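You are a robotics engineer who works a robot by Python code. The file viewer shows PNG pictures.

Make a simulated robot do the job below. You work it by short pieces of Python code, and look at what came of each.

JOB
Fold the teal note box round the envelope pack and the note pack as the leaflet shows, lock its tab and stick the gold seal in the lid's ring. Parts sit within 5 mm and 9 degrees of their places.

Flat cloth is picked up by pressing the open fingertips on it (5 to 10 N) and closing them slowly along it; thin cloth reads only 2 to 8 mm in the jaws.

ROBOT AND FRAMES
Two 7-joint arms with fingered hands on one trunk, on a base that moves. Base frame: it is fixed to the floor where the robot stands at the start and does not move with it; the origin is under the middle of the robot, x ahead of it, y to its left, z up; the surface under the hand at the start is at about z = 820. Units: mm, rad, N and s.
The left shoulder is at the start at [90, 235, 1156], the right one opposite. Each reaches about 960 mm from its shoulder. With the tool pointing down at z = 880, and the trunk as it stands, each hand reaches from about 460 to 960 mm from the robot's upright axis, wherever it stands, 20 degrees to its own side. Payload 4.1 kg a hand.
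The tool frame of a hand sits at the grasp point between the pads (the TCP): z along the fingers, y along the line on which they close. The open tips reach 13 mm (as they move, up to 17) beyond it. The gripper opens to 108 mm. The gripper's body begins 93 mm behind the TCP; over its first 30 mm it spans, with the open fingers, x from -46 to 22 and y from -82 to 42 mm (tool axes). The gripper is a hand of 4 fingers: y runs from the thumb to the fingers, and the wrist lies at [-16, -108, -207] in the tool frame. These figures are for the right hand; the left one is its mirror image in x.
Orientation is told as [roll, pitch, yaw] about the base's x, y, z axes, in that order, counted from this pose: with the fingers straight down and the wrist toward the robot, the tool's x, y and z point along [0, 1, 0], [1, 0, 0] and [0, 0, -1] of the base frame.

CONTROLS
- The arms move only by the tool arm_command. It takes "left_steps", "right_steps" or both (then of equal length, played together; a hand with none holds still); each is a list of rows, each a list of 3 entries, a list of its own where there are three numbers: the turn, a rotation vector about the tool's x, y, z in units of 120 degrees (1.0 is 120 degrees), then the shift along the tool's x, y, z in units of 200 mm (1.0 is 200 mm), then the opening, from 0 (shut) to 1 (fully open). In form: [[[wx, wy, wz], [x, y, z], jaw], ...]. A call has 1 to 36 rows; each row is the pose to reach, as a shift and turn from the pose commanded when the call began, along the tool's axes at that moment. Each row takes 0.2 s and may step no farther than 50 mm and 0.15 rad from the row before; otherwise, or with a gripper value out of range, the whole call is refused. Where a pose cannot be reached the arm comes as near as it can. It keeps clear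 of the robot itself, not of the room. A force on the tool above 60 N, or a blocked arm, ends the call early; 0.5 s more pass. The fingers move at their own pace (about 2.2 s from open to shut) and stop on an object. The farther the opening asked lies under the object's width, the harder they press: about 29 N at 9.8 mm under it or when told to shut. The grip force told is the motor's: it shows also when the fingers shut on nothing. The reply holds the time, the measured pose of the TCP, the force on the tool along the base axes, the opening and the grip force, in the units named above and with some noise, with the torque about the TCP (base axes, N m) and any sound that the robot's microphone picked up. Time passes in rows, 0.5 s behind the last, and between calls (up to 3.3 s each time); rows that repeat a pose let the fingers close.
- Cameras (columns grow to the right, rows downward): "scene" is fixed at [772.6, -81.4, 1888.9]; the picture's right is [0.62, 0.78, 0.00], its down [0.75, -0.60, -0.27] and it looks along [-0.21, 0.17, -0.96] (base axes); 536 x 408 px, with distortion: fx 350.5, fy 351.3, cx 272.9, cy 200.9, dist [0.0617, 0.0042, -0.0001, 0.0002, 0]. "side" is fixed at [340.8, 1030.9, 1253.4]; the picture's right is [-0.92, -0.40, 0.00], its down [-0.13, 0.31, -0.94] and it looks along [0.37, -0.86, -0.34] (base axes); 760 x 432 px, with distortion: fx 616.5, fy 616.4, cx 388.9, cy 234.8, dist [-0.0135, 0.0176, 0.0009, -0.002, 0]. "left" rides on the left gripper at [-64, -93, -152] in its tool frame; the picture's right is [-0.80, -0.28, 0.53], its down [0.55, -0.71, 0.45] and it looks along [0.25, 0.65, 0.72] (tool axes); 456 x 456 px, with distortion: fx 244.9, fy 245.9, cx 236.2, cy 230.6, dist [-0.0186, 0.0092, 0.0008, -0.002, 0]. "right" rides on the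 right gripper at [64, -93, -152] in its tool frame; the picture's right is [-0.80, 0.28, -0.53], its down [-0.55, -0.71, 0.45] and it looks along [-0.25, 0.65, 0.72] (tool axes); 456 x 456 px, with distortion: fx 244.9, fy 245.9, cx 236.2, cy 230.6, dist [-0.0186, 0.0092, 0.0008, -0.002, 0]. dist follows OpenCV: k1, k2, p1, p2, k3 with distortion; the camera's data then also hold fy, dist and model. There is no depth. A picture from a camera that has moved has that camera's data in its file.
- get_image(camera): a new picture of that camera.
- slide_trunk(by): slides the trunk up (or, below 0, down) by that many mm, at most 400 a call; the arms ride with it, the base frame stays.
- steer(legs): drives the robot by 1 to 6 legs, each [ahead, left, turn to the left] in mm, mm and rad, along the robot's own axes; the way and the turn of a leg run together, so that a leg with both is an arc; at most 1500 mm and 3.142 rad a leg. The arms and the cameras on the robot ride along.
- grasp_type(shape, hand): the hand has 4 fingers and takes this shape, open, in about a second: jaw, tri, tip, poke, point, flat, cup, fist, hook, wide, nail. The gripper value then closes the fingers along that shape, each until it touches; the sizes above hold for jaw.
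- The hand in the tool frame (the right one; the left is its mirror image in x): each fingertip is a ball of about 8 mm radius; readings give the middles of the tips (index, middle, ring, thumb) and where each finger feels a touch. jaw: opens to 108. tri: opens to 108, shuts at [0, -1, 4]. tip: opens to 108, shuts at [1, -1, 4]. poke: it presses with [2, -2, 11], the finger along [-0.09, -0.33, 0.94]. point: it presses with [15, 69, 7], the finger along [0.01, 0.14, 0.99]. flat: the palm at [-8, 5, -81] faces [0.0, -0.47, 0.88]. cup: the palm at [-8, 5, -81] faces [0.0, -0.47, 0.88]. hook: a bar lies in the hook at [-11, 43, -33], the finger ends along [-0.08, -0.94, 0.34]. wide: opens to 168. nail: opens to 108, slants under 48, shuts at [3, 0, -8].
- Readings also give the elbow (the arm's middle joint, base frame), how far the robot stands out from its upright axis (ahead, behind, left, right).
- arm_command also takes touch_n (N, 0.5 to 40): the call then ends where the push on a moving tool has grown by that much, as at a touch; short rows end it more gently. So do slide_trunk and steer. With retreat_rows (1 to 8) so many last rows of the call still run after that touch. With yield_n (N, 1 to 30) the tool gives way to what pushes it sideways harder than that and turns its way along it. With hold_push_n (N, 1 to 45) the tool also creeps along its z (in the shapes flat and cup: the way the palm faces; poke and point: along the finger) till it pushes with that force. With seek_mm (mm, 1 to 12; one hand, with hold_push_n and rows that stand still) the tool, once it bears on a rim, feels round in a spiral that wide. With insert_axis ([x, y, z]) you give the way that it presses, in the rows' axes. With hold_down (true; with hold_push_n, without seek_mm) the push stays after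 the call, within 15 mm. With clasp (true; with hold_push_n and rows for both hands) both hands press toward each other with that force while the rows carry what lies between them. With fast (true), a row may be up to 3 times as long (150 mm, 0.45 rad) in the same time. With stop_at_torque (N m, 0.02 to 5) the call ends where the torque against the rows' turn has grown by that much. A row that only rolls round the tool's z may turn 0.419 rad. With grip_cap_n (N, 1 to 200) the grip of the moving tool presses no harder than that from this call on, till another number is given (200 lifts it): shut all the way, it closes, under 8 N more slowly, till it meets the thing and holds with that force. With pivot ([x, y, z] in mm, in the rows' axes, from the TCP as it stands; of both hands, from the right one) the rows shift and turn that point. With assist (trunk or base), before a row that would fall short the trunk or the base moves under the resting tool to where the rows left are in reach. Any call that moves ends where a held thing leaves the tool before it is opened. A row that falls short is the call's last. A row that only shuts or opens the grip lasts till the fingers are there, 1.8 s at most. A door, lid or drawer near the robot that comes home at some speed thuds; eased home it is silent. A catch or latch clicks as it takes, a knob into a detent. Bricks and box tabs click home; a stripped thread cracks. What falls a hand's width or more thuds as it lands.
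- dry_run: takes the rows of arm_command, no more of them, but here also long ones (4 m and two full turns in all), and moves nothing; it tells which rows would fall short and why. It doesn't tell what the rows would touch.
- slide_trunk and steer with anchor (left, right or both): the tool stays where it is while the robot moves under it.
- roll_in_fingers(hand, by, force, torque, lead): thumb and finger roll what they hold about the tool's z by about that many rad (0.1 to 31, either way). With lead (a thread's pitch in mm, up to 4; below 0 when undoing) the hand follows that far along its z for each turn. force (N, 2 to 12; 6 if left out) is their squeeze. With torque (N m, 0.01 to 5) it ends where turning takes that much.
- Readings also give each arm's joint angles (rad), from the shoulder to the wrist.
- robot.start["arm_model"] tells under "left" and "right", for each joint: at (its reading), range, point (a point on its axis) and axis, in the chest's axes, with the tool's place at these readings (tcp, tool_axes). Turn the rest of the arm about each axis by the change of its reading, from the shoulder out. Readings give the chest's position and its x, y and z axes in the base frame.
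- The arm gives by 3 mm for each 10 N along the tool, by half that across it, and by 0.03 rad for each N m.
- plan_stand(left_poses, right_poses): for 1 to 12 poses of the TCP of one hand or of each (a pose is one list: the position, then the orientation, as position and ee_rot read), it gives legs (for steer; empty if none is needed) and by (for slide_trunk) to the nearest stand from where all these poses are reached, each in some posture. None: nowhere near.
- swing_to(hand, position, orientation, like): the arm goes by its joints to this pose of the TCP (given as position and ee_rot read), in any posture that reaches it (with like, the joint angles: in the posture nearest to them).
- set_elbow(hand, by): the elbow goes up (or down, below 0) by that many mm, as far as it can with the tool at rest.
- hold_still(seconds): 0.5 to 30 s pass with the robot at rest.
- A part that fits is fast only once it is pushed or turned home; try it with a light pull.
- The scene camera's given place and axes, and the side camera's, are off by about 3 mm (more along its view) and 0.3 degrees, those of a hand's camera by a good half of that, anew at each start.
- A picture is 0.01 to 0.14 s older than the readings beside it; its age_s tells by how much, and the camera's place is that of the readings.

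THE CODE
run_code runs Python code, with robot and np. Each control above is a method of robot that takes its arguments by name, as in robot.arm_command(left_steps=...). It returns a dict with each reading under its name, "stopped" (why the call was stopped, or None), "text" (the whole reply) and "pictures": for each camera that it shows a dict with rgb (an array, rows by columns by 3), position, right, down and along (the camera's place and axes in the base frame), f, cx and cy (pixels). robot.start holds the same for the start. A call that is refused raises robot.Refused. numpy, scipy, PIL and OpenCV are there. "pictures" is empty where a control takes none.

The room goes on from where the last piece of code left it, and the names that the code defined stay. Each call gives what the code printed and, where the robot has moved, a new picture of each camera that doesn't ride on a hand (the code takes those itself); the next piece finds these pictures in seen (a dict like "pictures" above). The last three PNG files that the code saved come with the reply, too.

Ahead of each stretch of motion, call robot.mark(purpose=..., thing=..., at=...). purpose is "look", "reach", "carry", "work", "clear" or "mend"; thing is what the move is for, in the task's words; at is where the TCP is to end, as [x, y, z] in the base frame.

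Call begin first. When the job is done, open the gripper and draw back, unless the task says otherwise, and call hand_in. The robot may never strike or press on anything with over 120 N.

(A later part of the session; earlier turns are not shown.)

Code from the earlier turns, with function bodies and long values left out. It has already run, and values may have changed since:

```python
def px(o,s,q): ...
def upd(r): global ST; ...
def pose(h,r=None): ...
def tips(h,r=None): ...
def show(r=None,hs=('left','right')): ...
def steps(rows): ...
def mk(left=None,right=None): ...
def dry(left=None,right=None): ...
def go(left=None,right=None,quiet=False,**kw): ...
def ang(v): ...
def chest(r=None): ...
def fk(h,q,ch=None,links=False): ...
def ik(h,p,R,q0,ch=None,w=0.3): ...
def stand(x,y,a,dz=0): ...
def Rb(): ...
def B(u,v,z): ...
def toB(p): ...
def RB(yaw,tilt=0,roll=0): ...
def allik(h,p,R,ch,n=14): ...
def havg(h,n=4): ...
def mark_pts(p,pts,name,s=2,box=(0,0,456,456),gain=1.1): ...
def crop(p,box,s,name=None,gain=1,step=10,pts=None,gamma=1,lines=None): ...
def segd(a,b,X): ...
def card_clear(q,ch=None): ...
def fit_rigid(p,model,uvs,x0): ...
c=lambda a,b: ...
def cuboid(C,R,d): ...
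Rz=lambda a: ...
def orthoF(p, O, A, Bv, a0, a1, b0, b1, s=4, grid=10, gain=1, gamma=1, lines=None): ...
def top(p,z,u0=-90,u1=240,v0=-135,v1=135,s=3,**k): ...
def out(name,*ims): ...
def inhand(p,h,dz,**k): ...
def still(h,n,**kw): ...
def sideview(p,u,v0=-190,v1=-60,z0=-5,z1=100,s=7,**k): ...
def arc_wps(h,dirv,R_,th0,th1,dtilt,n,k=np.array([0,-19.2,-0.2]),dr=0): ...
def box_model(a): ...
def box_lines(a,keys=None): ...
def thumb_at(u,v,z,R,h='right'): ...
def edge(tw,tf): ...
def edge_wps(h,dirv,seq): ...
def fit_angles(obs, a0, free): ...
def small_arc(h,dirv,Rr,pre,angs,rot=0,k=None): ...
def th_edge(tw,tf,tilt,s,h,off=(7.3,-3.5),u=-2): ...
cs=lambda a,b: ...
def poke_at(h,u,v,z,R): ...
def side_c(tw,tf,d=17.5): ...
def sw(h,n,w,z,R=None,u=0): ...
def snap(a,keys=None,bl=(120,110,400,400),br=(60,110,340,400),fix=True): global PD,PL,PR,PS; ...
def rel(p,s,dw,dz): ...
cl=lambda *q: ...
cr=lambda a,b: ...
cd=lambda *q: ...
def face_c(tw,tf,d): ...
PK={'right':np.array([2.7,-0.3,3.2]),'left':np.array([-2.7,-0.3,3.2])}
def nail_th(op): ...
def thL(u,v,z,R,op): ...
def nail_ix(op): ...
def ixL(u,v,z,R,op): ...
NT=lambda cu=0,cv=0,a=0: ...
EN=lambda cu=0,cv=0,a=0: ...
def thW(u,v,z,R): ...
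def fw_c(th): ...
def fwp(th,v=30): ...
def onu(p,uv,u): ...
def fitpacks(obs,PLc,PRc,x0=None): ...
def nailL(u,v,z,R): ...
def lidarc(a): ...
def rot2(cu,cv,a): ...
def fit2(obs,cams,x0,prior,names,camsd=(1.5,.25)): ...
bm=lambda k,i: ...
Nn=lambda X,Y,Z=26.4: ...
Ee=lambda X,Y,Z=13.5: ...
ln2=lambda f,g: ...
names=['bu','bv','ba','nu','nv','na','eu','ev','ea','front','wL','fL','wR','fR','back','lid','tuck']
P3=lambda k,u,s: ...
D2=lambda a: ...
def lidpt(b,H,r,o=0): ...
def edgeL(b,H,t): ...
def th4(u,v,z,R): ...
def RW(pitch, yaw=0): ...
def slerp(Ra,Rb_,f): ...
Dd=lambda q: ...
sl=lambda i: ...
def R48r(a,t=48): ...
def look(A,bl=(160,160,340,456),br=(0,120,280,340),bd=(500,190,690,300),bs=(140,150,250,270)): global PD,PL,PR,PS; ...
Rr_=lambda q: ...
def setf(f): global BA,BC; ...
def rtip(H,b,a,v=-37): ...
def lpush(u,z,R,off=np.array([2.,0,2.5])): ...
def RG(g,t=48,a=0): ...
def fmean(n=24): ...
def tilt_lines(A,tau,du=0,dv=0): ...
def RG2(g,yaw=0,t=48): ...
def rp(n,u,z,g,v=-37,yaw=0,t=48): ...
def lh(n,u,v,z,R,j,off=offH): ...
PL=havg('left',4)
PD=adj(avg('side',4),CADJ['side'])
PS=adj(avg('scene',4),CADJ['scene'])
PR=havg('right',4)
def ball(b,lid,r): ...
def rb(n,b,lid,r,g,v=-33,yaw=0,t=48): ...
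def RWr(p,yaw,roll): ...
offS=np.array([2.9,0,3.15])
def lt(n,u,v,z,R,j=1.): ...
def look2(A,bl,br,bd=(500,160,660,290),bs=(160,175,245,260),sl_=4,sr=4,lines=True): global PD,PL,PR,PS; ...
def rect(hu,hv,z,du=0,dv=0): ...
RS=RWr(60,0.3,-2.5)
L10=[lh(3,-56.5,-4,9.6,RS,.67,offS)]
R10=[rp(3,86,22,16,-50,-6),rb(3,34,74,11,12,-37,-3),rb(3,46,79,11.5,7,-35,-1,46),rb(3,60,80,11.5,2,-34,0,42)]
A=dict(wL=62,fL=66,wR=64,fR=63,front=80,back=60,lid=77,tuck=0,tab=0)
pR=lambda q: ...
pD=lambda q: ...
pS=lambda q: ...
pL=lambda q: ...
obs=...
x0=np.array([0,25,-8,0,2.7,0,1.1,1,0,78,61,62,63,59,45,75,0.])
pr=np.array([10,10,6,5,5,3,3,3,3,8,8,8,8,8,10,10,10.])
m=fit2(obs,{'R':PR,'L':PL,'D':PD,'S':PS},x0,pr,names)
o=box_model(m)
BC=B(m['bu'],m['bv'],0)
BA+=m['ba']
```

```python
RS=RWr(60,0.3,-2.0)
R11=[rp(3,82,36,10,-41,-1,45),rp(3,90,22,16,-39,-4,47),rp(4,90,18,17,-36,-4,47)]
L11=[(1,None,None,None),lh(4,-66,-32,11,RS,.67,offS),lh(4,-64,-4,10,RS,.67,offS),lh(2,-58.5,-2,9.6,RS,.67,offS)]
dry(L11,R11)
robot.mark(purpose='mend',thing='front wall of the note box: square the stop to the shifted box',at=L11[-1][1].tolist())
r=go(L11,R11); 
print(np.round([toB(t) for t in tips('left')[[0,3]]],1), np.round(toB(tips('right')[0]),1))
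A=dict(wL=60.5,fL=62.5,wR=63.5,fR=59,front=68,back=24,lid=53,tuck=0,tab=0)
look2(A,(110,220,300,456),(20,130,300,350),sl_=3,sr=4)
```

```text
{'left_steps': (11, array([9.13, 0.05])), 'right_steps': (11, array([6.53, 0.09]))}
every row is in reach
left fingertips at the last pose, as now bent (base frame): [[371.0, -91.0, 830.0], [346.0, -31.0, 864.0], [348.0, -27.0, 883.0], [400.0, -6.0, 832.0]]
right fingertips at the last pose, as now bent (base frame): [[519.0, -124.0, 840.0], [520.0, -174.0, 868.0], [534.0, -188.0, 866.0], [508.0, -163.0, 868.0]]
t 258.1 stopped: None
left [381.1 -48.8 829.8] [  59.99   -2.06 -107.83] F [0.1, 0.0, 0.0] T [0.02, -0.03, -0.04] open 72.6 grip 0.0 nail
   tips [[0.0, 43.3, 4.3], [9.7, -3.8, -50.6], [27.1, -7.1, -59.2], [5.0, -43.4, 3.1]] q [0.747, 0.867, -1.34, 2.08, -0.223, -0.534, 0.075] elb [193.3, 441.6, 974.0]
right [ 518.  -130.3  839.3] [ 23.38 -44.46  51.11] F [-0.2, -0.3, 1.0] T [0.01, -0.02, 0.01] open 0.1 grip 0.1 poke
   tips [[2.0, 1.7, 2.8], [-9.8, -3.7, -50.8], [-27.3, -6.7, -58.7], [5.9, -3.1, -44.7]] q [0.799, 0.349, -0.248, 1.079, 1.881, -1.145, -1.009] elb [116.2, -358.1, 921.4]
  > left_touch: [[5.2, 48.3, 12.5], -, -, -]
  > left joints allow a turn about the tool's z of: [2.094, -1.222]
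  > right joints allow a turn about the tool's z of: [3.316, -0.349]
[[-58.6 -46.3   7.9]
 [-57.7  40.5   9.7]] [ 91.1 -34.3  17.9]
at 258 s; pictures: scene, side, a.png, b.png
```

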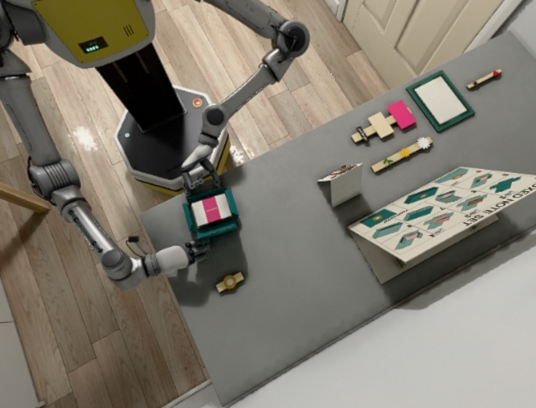

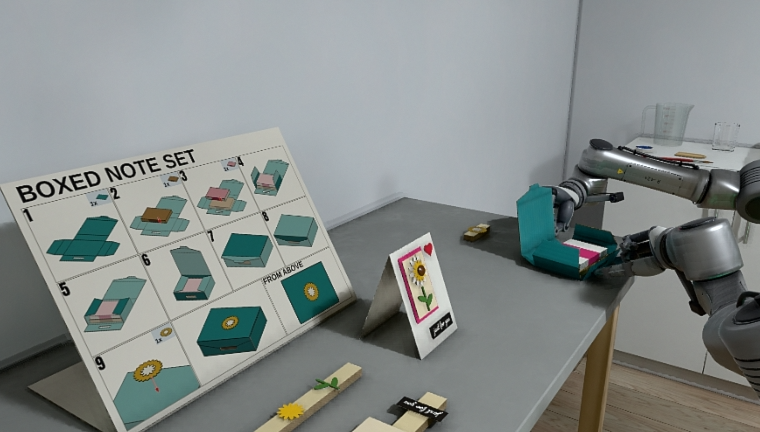

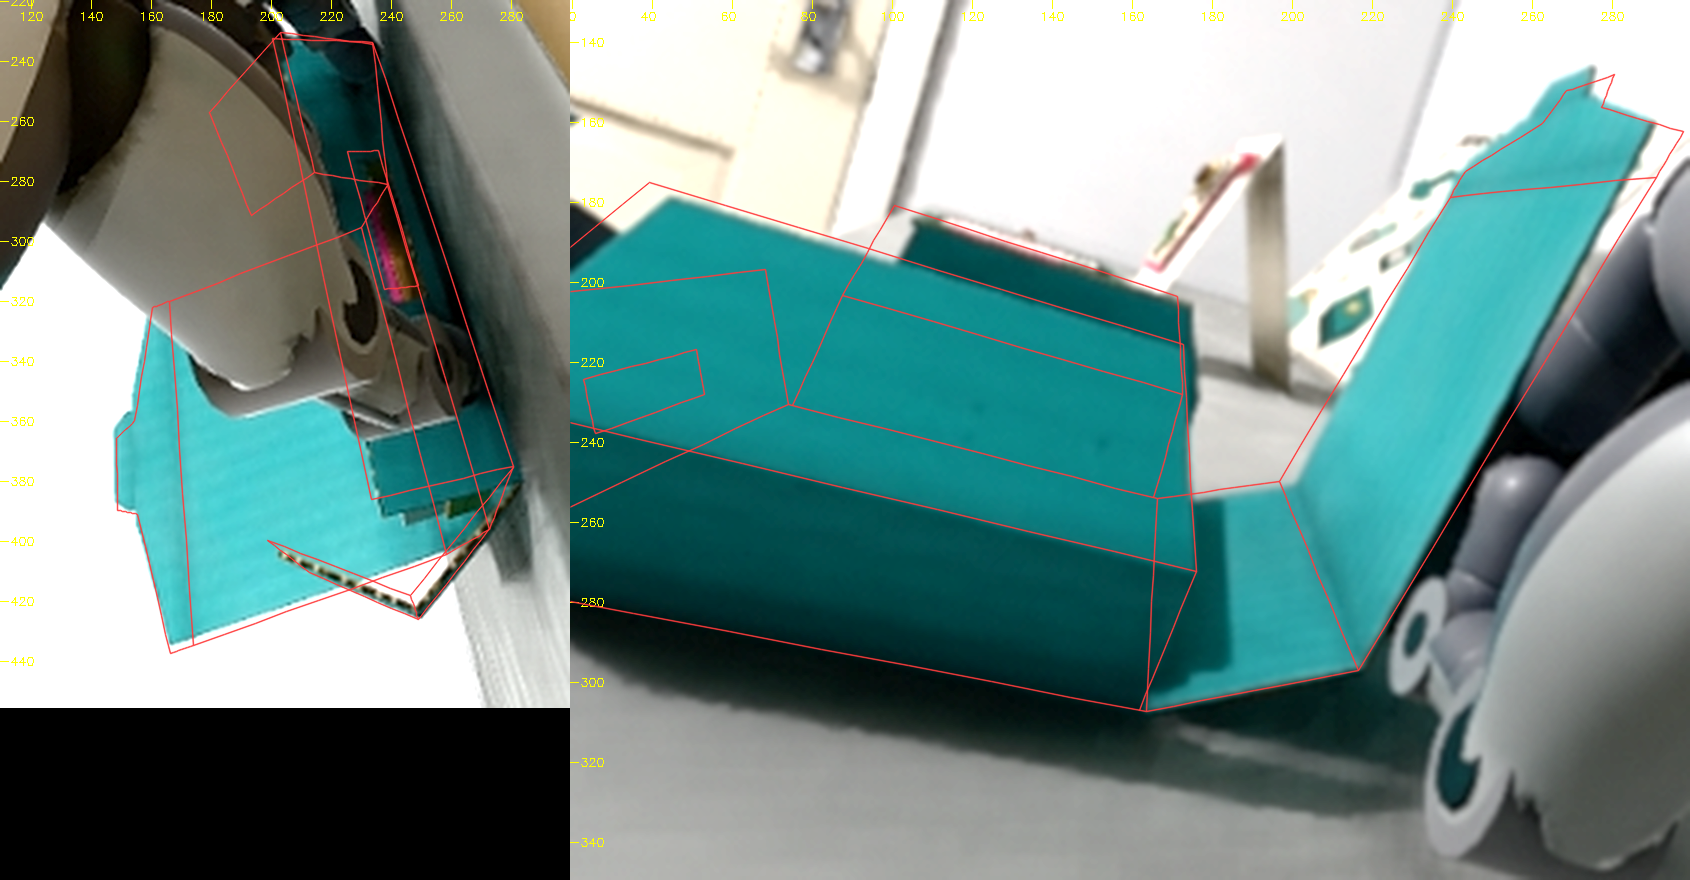

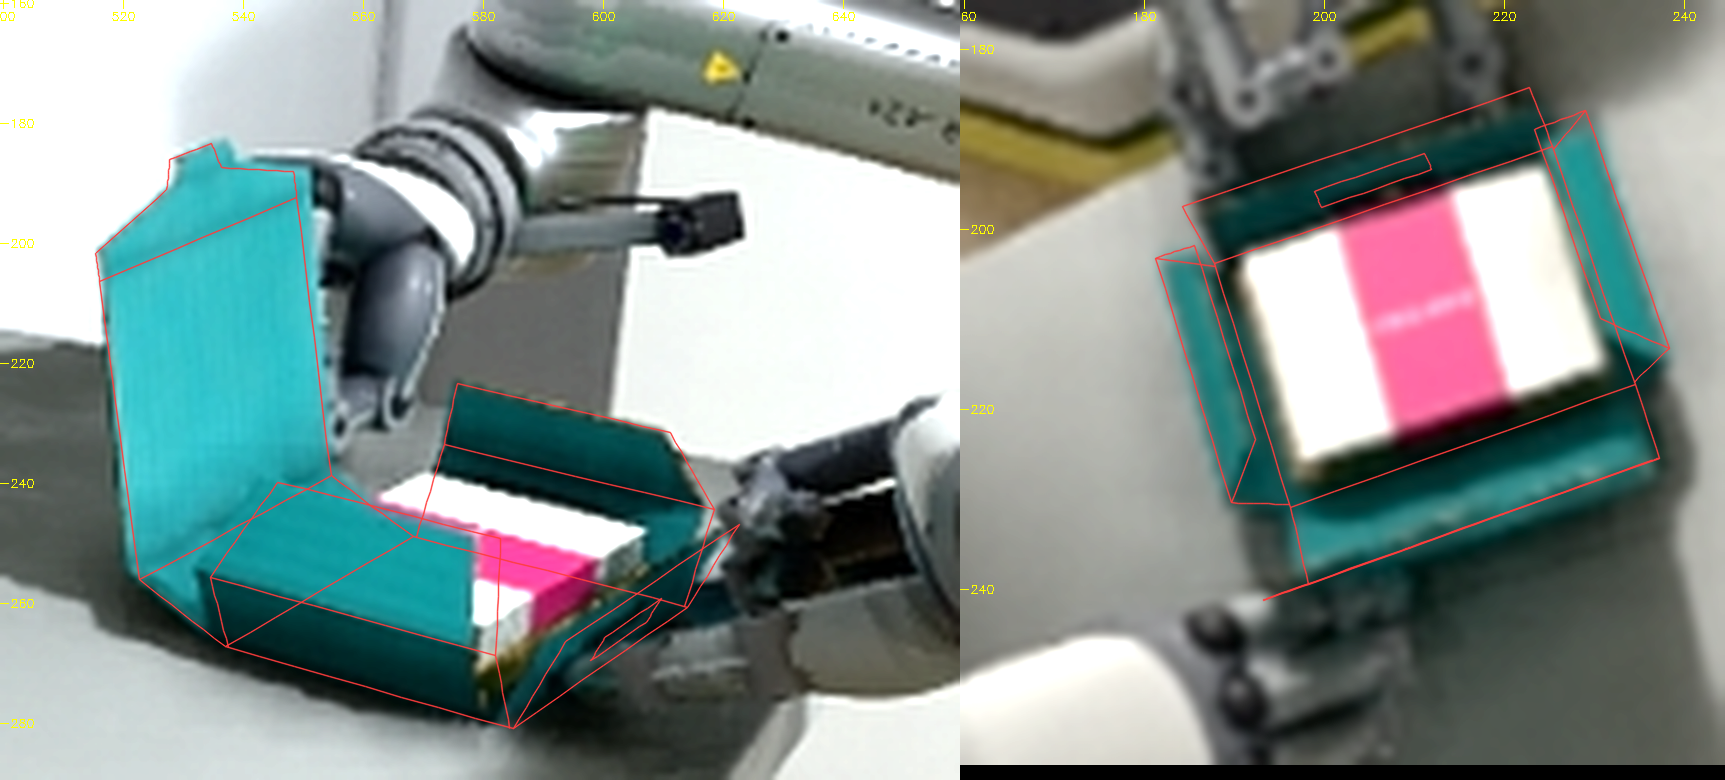

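```python
BC=B(2.3,.5,0); BA-=1.8; BCb=BC.copy(); BCa=BC.copy(); BAa=BAb=BA
vr=toB(pose('right')[0]+pose('right')[1]@PK['right'])[1]; print(vr)
RS=RWr(60,0.3,-2.5)
L12=[lh(2,-56.5,-3,9.4,RS,.67,offS)]
R12=[rb(3,30,58,7,15,vr,-2,47),rb(3,45,68,6.5,10,vr,-1,45),rb(3,60,72,6.2,5,vr,0,43),rb(3,71,72,6,2,vr,0,41)]
print([np.round(toB(w[1]+w[2]@PK['right']),1) for w in R12])
robot.mark(purpose='work',thing='front wall and back wall of the note box: fold them up',at=R12[-1][1].tolist())
r=go(L12,R12); 
print(np.round([toB(t) for t in tips('left')[[0,3]]],1), np.round(toB(tips('right')[0]),1))
A=dict(wL=65,fL=70,wR=67,fR=68,front=86,back=71,lid=70,tuck=0,tab=0)
look2(A,(110,220,300,456),(20,130,300,370),sl_=3,sr=4)
```

```text
-33.07258968172224
[array([ 83.4, -33.1,  23.1]), array([ 74.7, -33.1,  32.5]), array([ 64.7, -33.1,  38.7]), array([ 57. , -33.1,  41.4])]
t 261.1 stopped: None
left [385.7 -47.5 830.7] [  59.87   -1.95 -109.72] F [-0.9, -0.3, -0.2] T [0.0, 0.02, -0.05] open 74.2 grip 0.0 nail
   tips [[0.0, 43.3, 4.3], [9.7, -3.8, -50.6], [27.1, -7.1, -59.2], [4.7, -45.2, 2.6]] q [0.761, 0.883, -1.342, 2.061, -0.208, -0.473, 0.066] elb [192.7, 444.1, 978.1]
right [ 486.7 -119.3  866.9] [  3.09 -41.2   67.67] F [0.5, 0.0, 0.9] T [-0.03, -0.01, 0.02] open 0.1 grip 0.0 poke
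   tips [[2.2, 2.2, 3.8], [-9.8, -3.7, -50.8], [-27.3, -6.7, -58.7], [5.9, -3.1, -44.7]] q [0.724, 0.421, -0.325, 1.421, 1.738, -1.072, -0.96] elb [89.5, -385.5, 906.6]
  > left_touch: [[4.7, 48.6, 12.3], -, -, -]
  > right_touch: [[7.2, -1.0, 6.9], -, -, -]
  > left joints allow a turn about the tool's z of: [2.269, -1.222]
  > right joints allow a turn about the tool's z of: [3.491, -2.269]
[[-56.9 -46.1   8.7]
 [-56.5  42.5  10.6]] [ 56.4 -31.5  44.3]
at 261 s; pictures: scene, side, a.png, b.png
```

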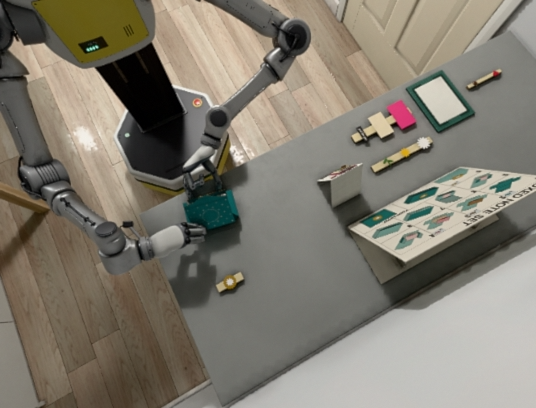

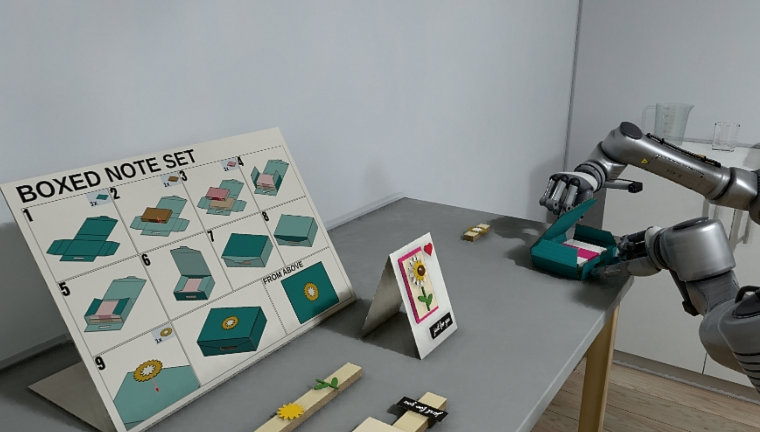

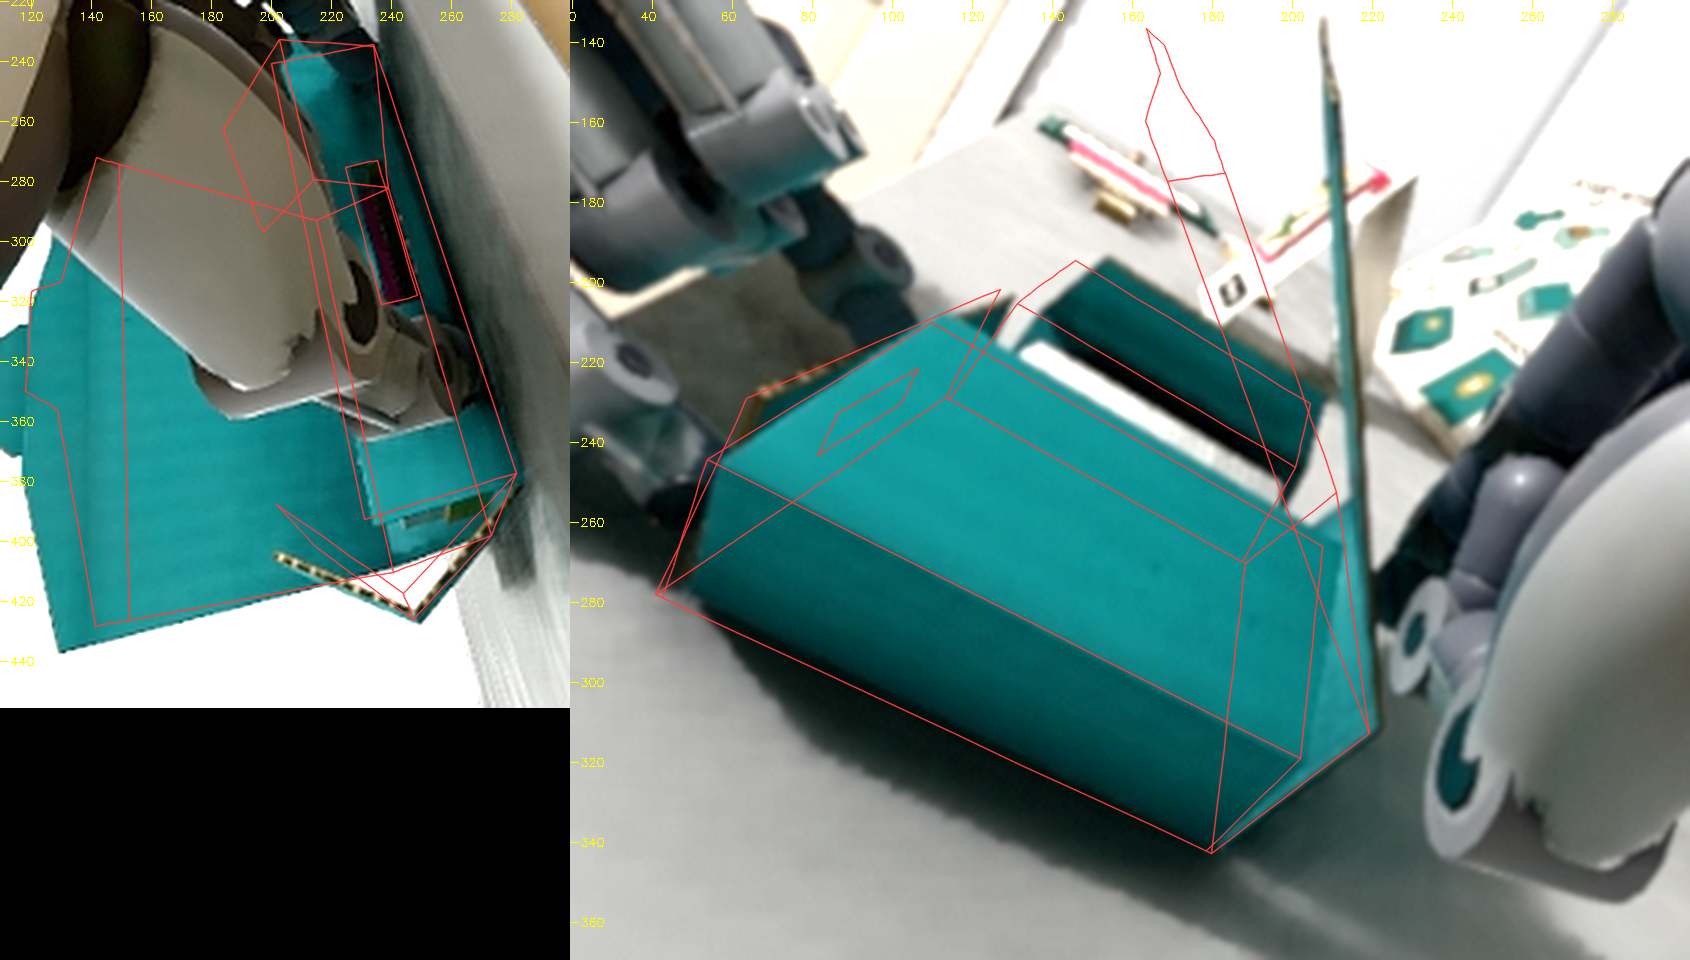

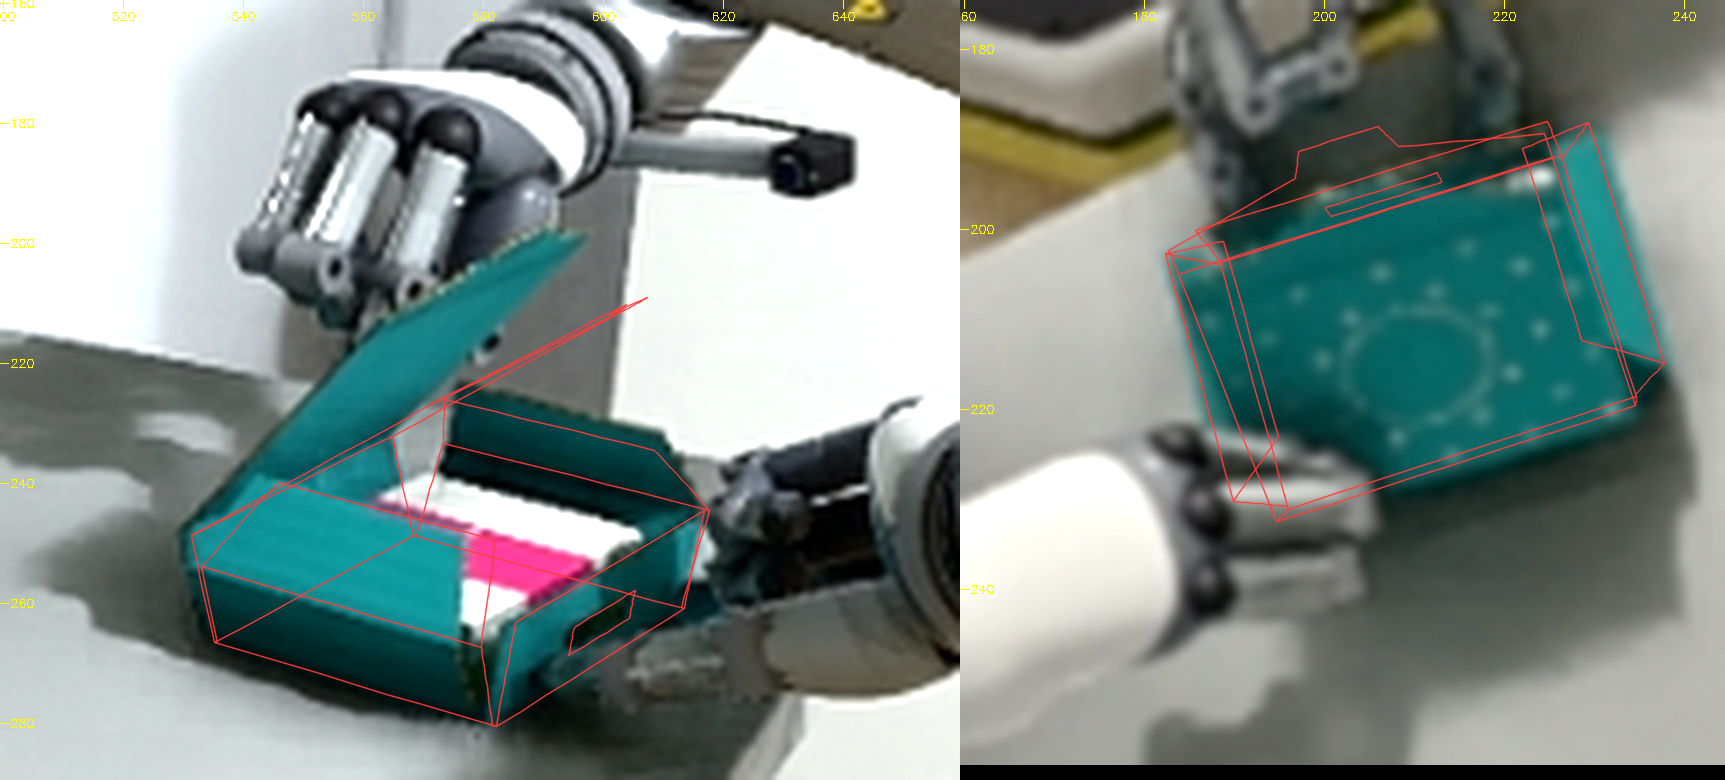

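```python
R13=[rp(3,48.5,42.3,1,vr,0,40),rp(3,41.5,41.0,0,vr,0,39)]
robot.mark(purpose='work',thing='lid of the note box: fold it over',at=R13[-1][1].tolist())
r=go(None,R13); show(r,['left'])
print(np.round([toB(t) for t in tips('left')[[0,3]]],1), np.round(toB(tips('right')[0]),1))
A=dict(wL=70,fL=80,wR=72,fR=78,front=86,back=88,lid=62,tuck=0,tab=0)
look2(A,(110,220,300,456),(20,130,300,370),sl_=3,sr=4)
```

```text
t 262.8 stopped: None
right [ 475.8 -115.7  867.1] [ -0.29 -39.19  70.3 ] F [4.6, -1.7, 6.6] T [0.04, -0.03, -0.03] open 0.1 grip 0.0 poke
   tips [[2.2, 2.2, 3.8], [-9.8, -3.7, -50.8], [-27.3, -6.7, -58.7], [5.9, -3.1, -44.7]] q [0.703, 0.442, -0.354, 1.504, 1.688, -1.056, -0.925] elb [81.5, -390.8, 905.9]
  > left_touch: [[5.0, 46.9, 12.3], -, -, [10.8, -47.4, 10.7]]
  > right_touch: [[6.3, 0.7, 7.8], -, -, -]
  > right joints allow a turn about the tool's z of: [2.618, -2.443]
t 262.8 stopped: None
left [385.4 -47.3 830.9] [  59.99   -2.12 -109.66] F [-2.1, 0.3, 0.7] T [-0.07, 0.01, -0.05] open 72.5 grip 0.1 nail
   tips [[0.0, 43.3, 4.3], [9.7, -3.8, -50.6], [27.1, -7.1, -59.2], [5.3, -43.5, 2.6]] q [0.759, 0.883, -1.342, 2.061, -0.209, -0.473, 0.068] elb [192.1, 446.8, 977.4]
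  > left_touch: [[5.0, 46.9, 12.3], -, -, [10.8, -47.4, 10.7]]
  > right_touch: [[6.3, 0.7, 7.8], -, -, -]
  > right joints allow a turn about the tool's z of: [2.618, -2.443]
[[-57.2 -46.    9.1]
 [-56.5  40.9  11.3]] [ 44.9 -31.9  44.2]
at 263 s; pictures: scene, side, a.png, b.png
```

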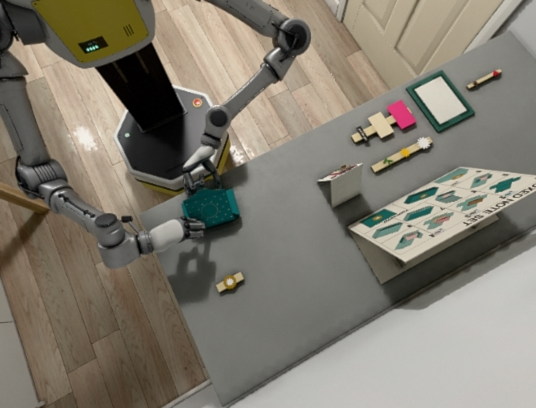

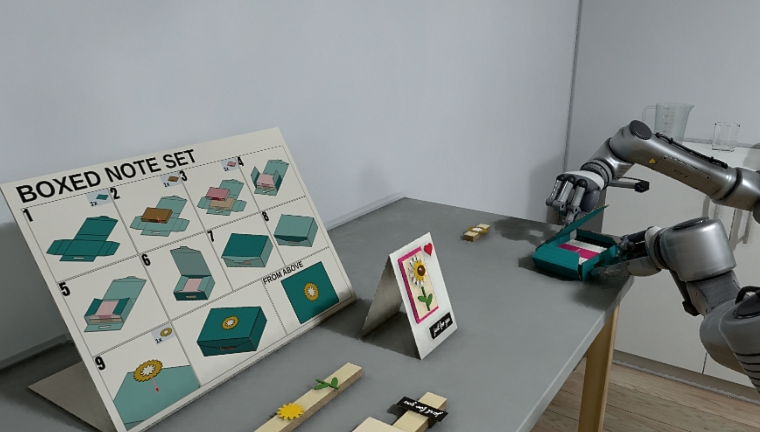

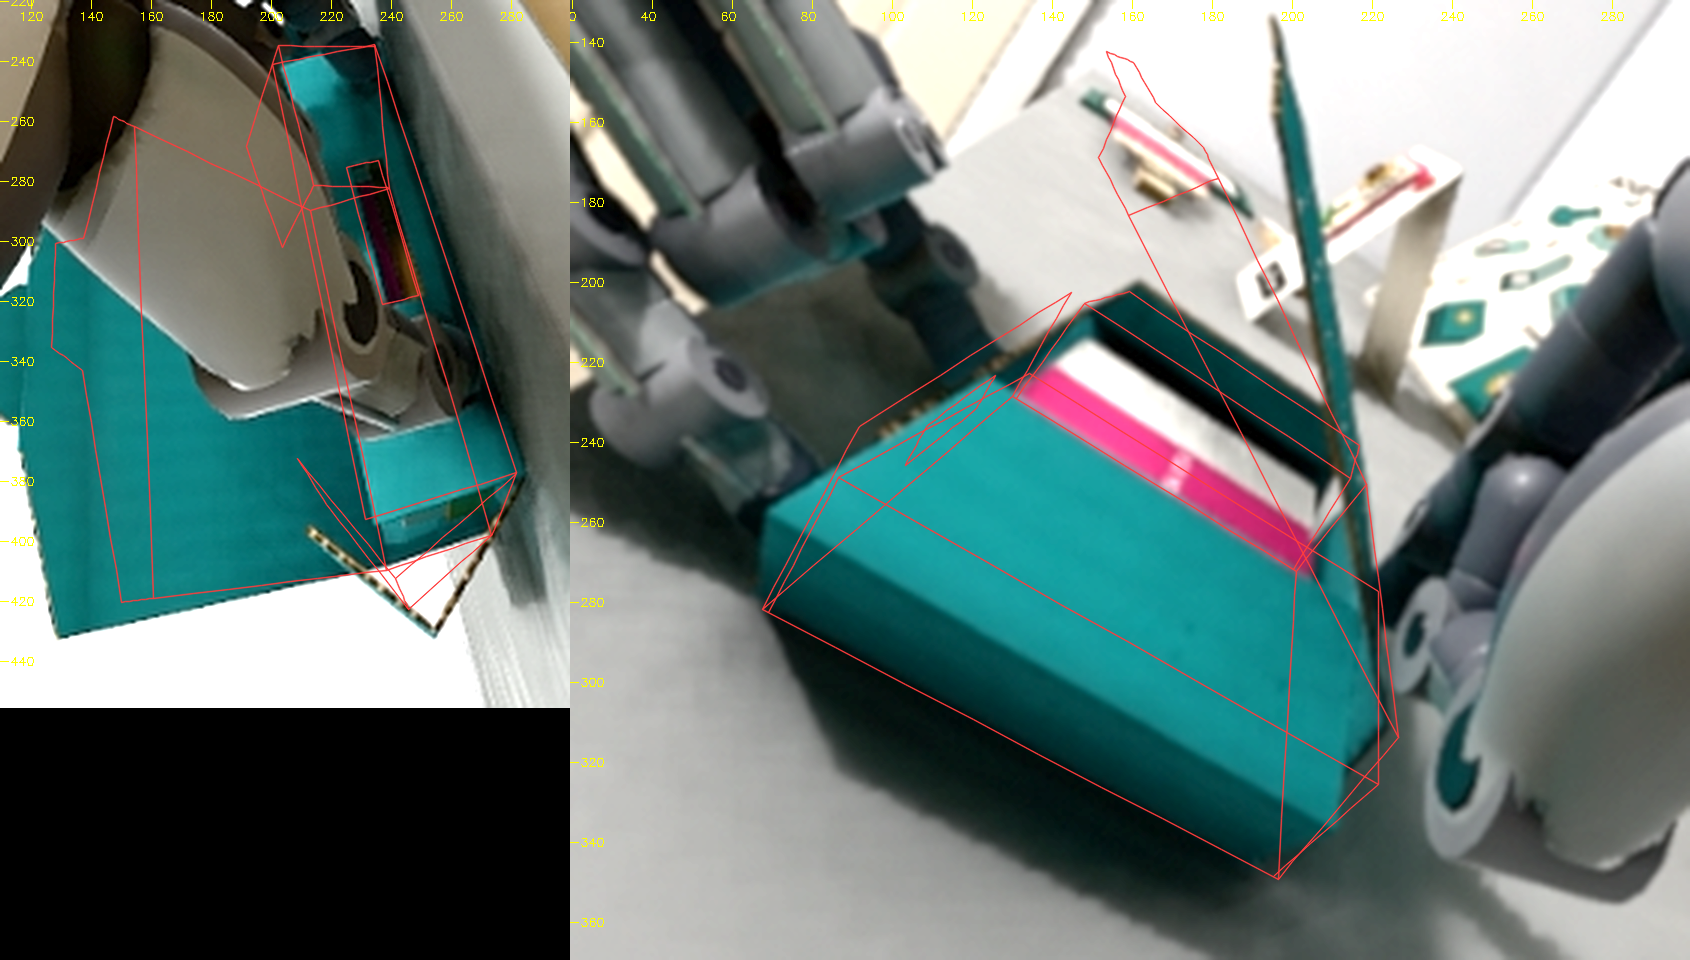

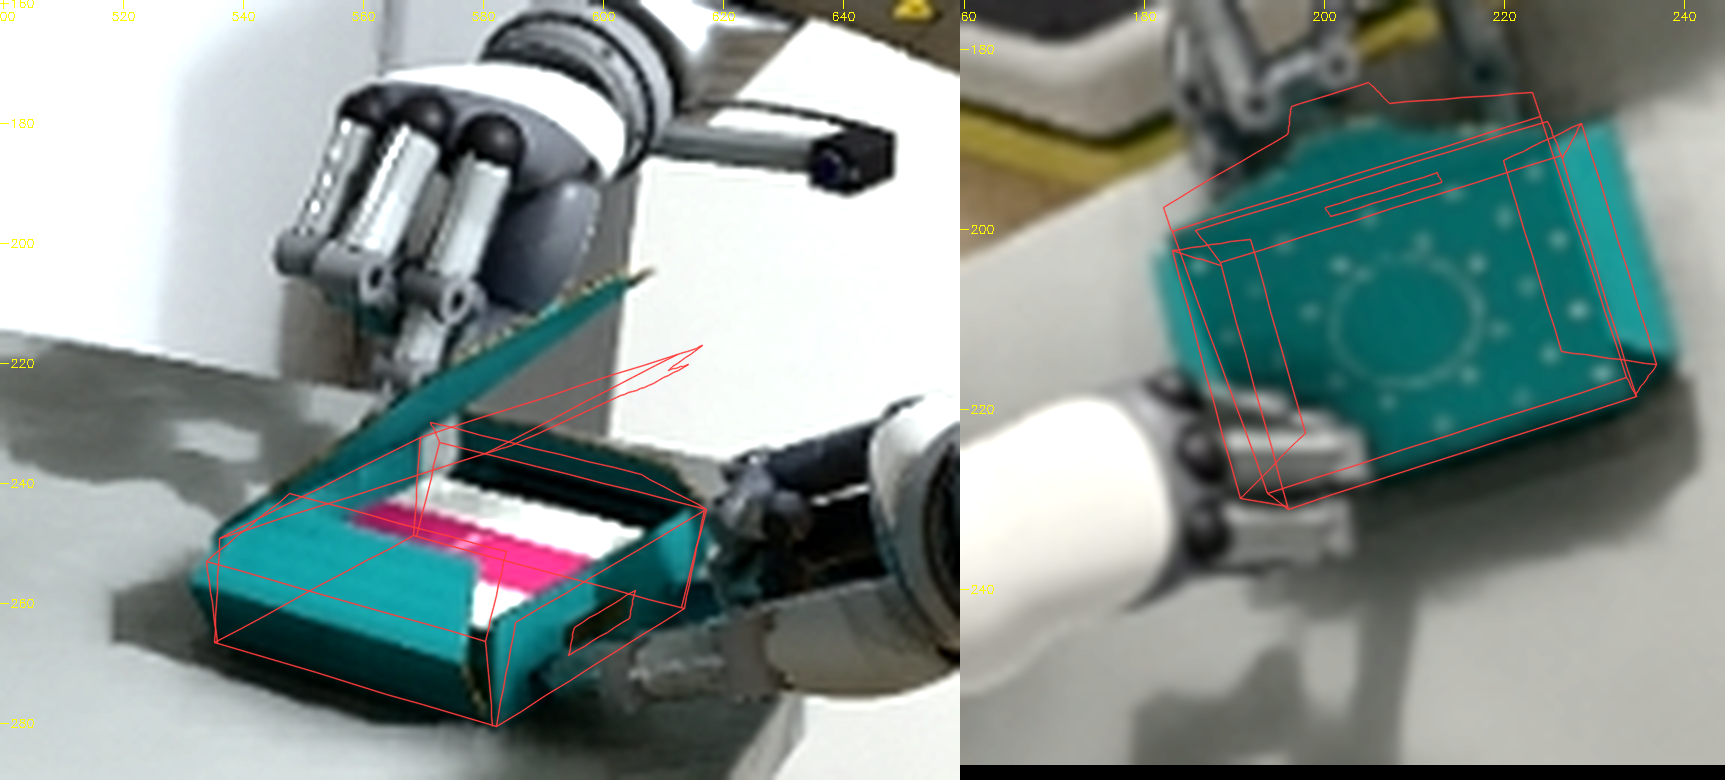

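```python
out('a.png',crop(PR,(50,120,250,360),5,None,2.0,10,gamma=.8))
out('b.png',crop(PD,(520,190,630,290),8,None,2.0,10,gamma=.85),crop(PS,(170,175,245,250),12,None,1.7,10,gamma=.8))
out('c.png',crop(PL,(100,220,320,456),5,None,1.8,10,gamma=.8))
```

```text
at 263 s; pictures: a.png, b.png, c.png
```

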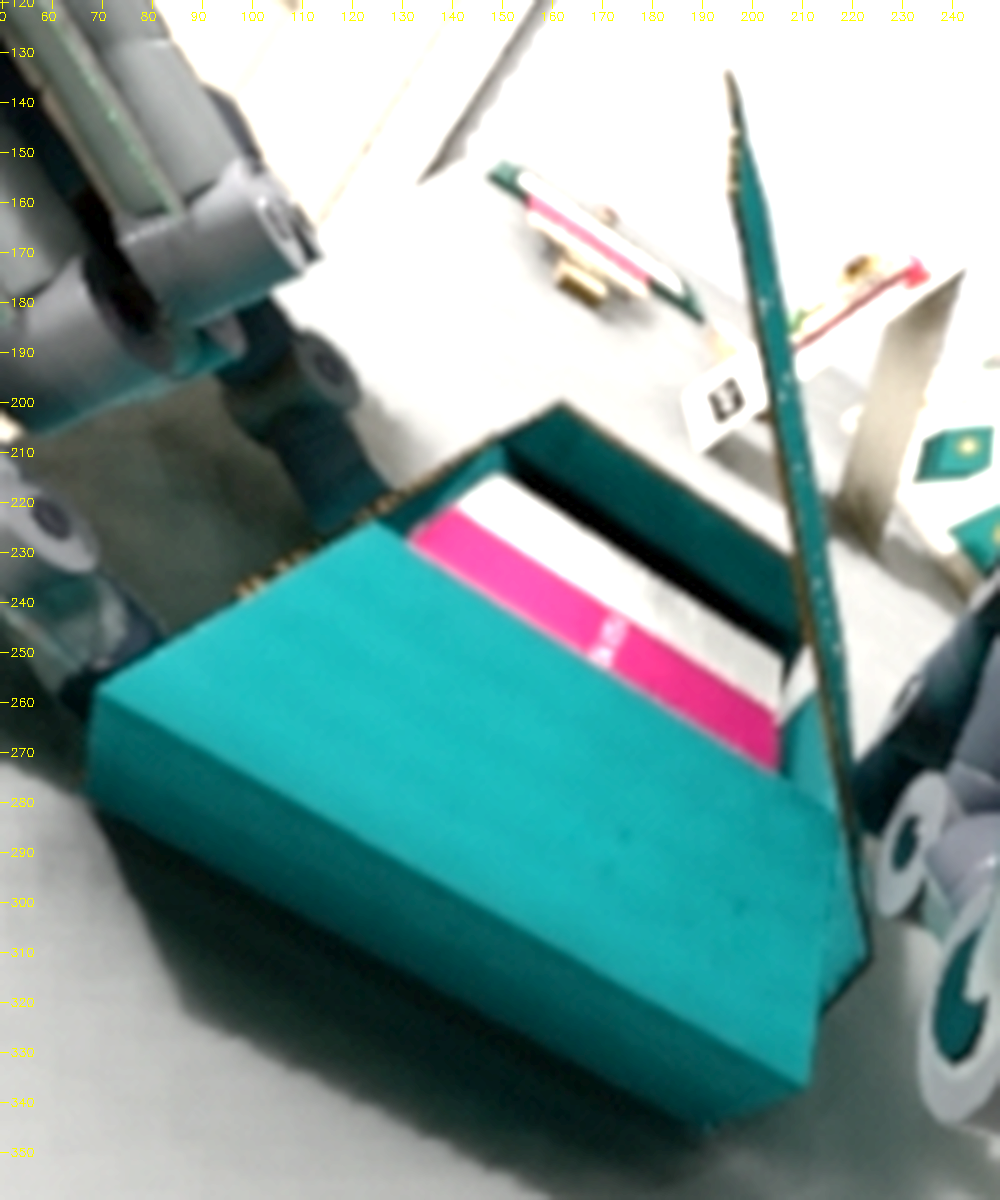

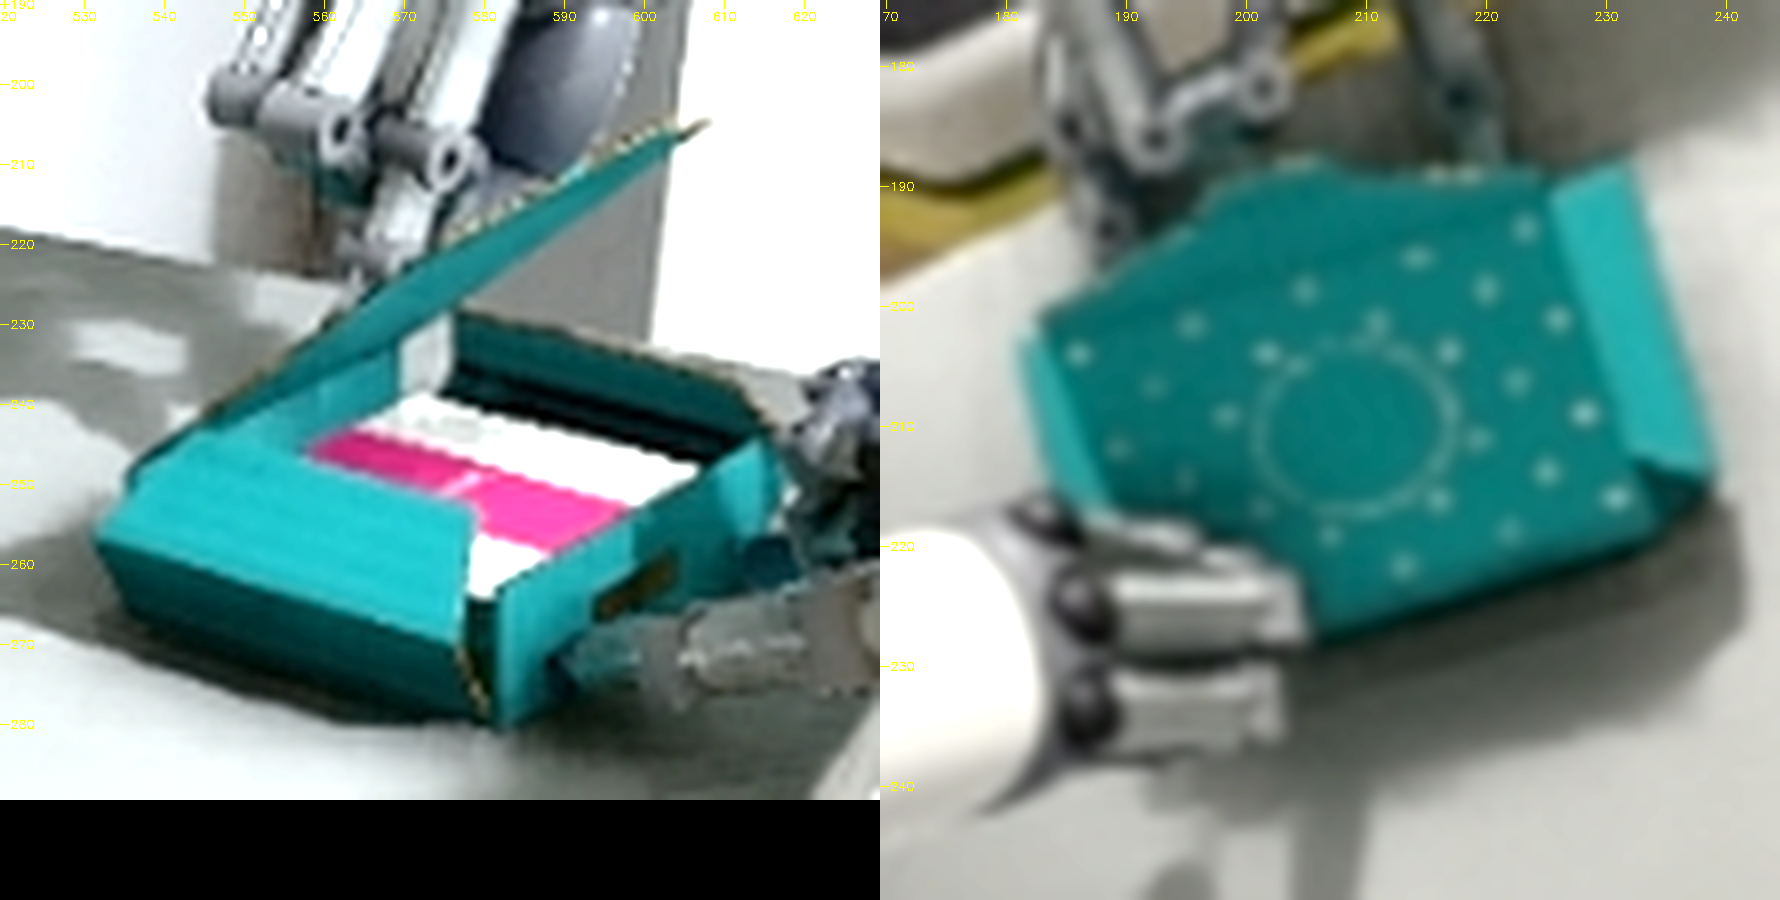

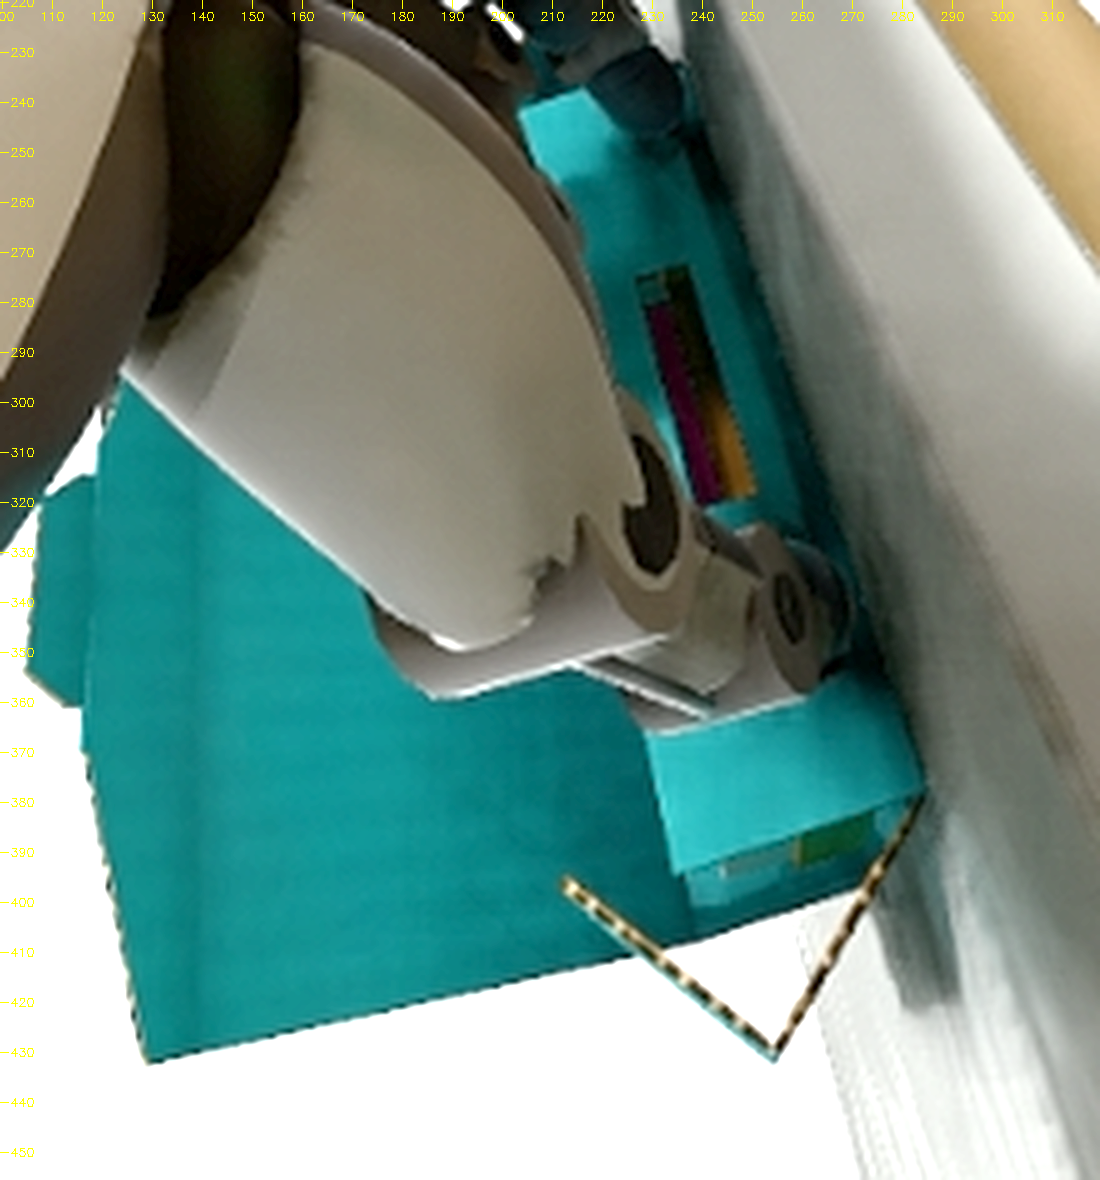

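```python
pR=lambda q:px((50,120),5,q); pD=lambda q:px((520,190),8,q); pS=lambda q:px((170,175),12,(q[0]-880,q[1])); pL=lambda q:px((100,220),5,q)
obs=[('R',pR((563,400)),bm('fL',2)),('R',pR((374,519)),bm('fR',2)),('R',pR((808,1087)),bm('wR',1)),('R',pR((98,690)),bm('wR',2)),('R',pR((88,780)),bm('floor',2)),('R',pR((868,962)),bm('back',2)),('R',pR((838,812)),bm('fR',1)),('R',pR((705,1135)),bm('floor',1)),
('L',pL((925,786)),bm('floor',3)),('L',pL((562,879)),bm('fL',2)),('L',pL((774,1055)),bm('wL',2)),('L',pL((690,265)),sl(3)),('L',pL((635,274)),sl(2)),('L',pL((757,493)),sl(0)),('L',pL((146,1062)),bm('tuck',1)),('L',pL((675,876)),bm('front',1)),('L',pL((520,110)),bm('front',2)),('L',pL((693,940)),bm('back',1)),
('D',pD((453,312)),bm('fR',1)),('D',pD((735,385)),bm('fR',2)),('D',pD((92,535)),bm('wL',1)),('D',pD((461,645)),bm('wL',2)),('D',pD((498,730)),bm('floor',3)),('D',pD((472,508)),bm('fL',2)),('D',pD((126,478)),bm('back',1)),('D',pD((710,122)),bm('tuck',6)),('D',pD((497,592)),bm('front',1)),('D',pD((762,432)),bm('front',2)),
('S',pS((1015,343)),bm('wR',2)),('S',pS((1630,158)),bm('wL',2)),('S',pS((1720,480)),bm('wL',1)),('S',pS((1655,535)),bm('back',1)),('S',pS((1035,312)),bm('tuck',6))]
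x0=np.array([1,0,0,0,2.7,0,1.1,1,0,88,55,88,57,85,86,52,0.]); pr=np.array([5,5,3,5,5,3,3,3,3,8,15,15,15,15,10,10,10.])
m=fit2(obs,{'R':PR,'L':PL,'D':PD,'S':PS},x0,pr,names)
o=box_model(m); print(o['fL'][1],o['fR'][1])
```

```text
cams [-0.4 -3.3  1.1  0.  -0.1  0.1  1.6  0.4  1.  -0.2  0.1  0.1 -0.   0.  -0.   0.  -0.  -0.  -0.1  0.1  0.   0.   0.  -0. ]
{'bu': (-1.6, 1.0), 'bv': (1.3, 1.2), 'ba': (-1.4, 0.2), 'nu': (-0.0, 5.0), 'nv': (2.7, 5.0), 'na': (-0.0, 3.0), 'eu': (1.1, 3.0), 'ev': (1.0, 3.0), 'ea': (-0.0, 3.0), 'front': (95.9, 1.5), 'wL': (51.8, 0.7), 'fL': (84.8, 1.1), 'wR': (51.7, 0.9), 'fR': (86.1, 1.4), 'back': (83.5, 1.0), 'lid': (51.9, 1.3), 'tuck': (-0.0, 10.0)}
[[-0.1, -0.2], [0.2, 0.4], [-0.8, 0.0], [0.0, -0.7], [-1.5, 0.5], [0.5, 0.0], [0.3, 0.6], [0.7, -1.8], [-0.2, 1.5], [-0.3, -0.1], [1.4, -1.1], [-0.1, -0.5], [0.3, 0.9], [0.1, 0.1], [-0.3, 0.1], [-0.4, 0.0], [-1.1, 0.3], [1.4, -0.2], [-0.0, -0.2], [-0.6, -0.6], [-0.1, 0.4], [-0.3, 0.5], [-0.2, 0.2], [1.3, 0.0], [-0.4, -0.4], [1.2, 0.0], [0.1, -0.8], [0.2, 1.0], [0.1, -0.3], [0.1, 0.3], [0.4, 0.3], [-0.3, -1.6], [-0.2, -0.0]]
[35.   57.65 47.59] [ 35.   -57.23  47.07]
at 263 s; pictures: none, as the robot has not moved
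```

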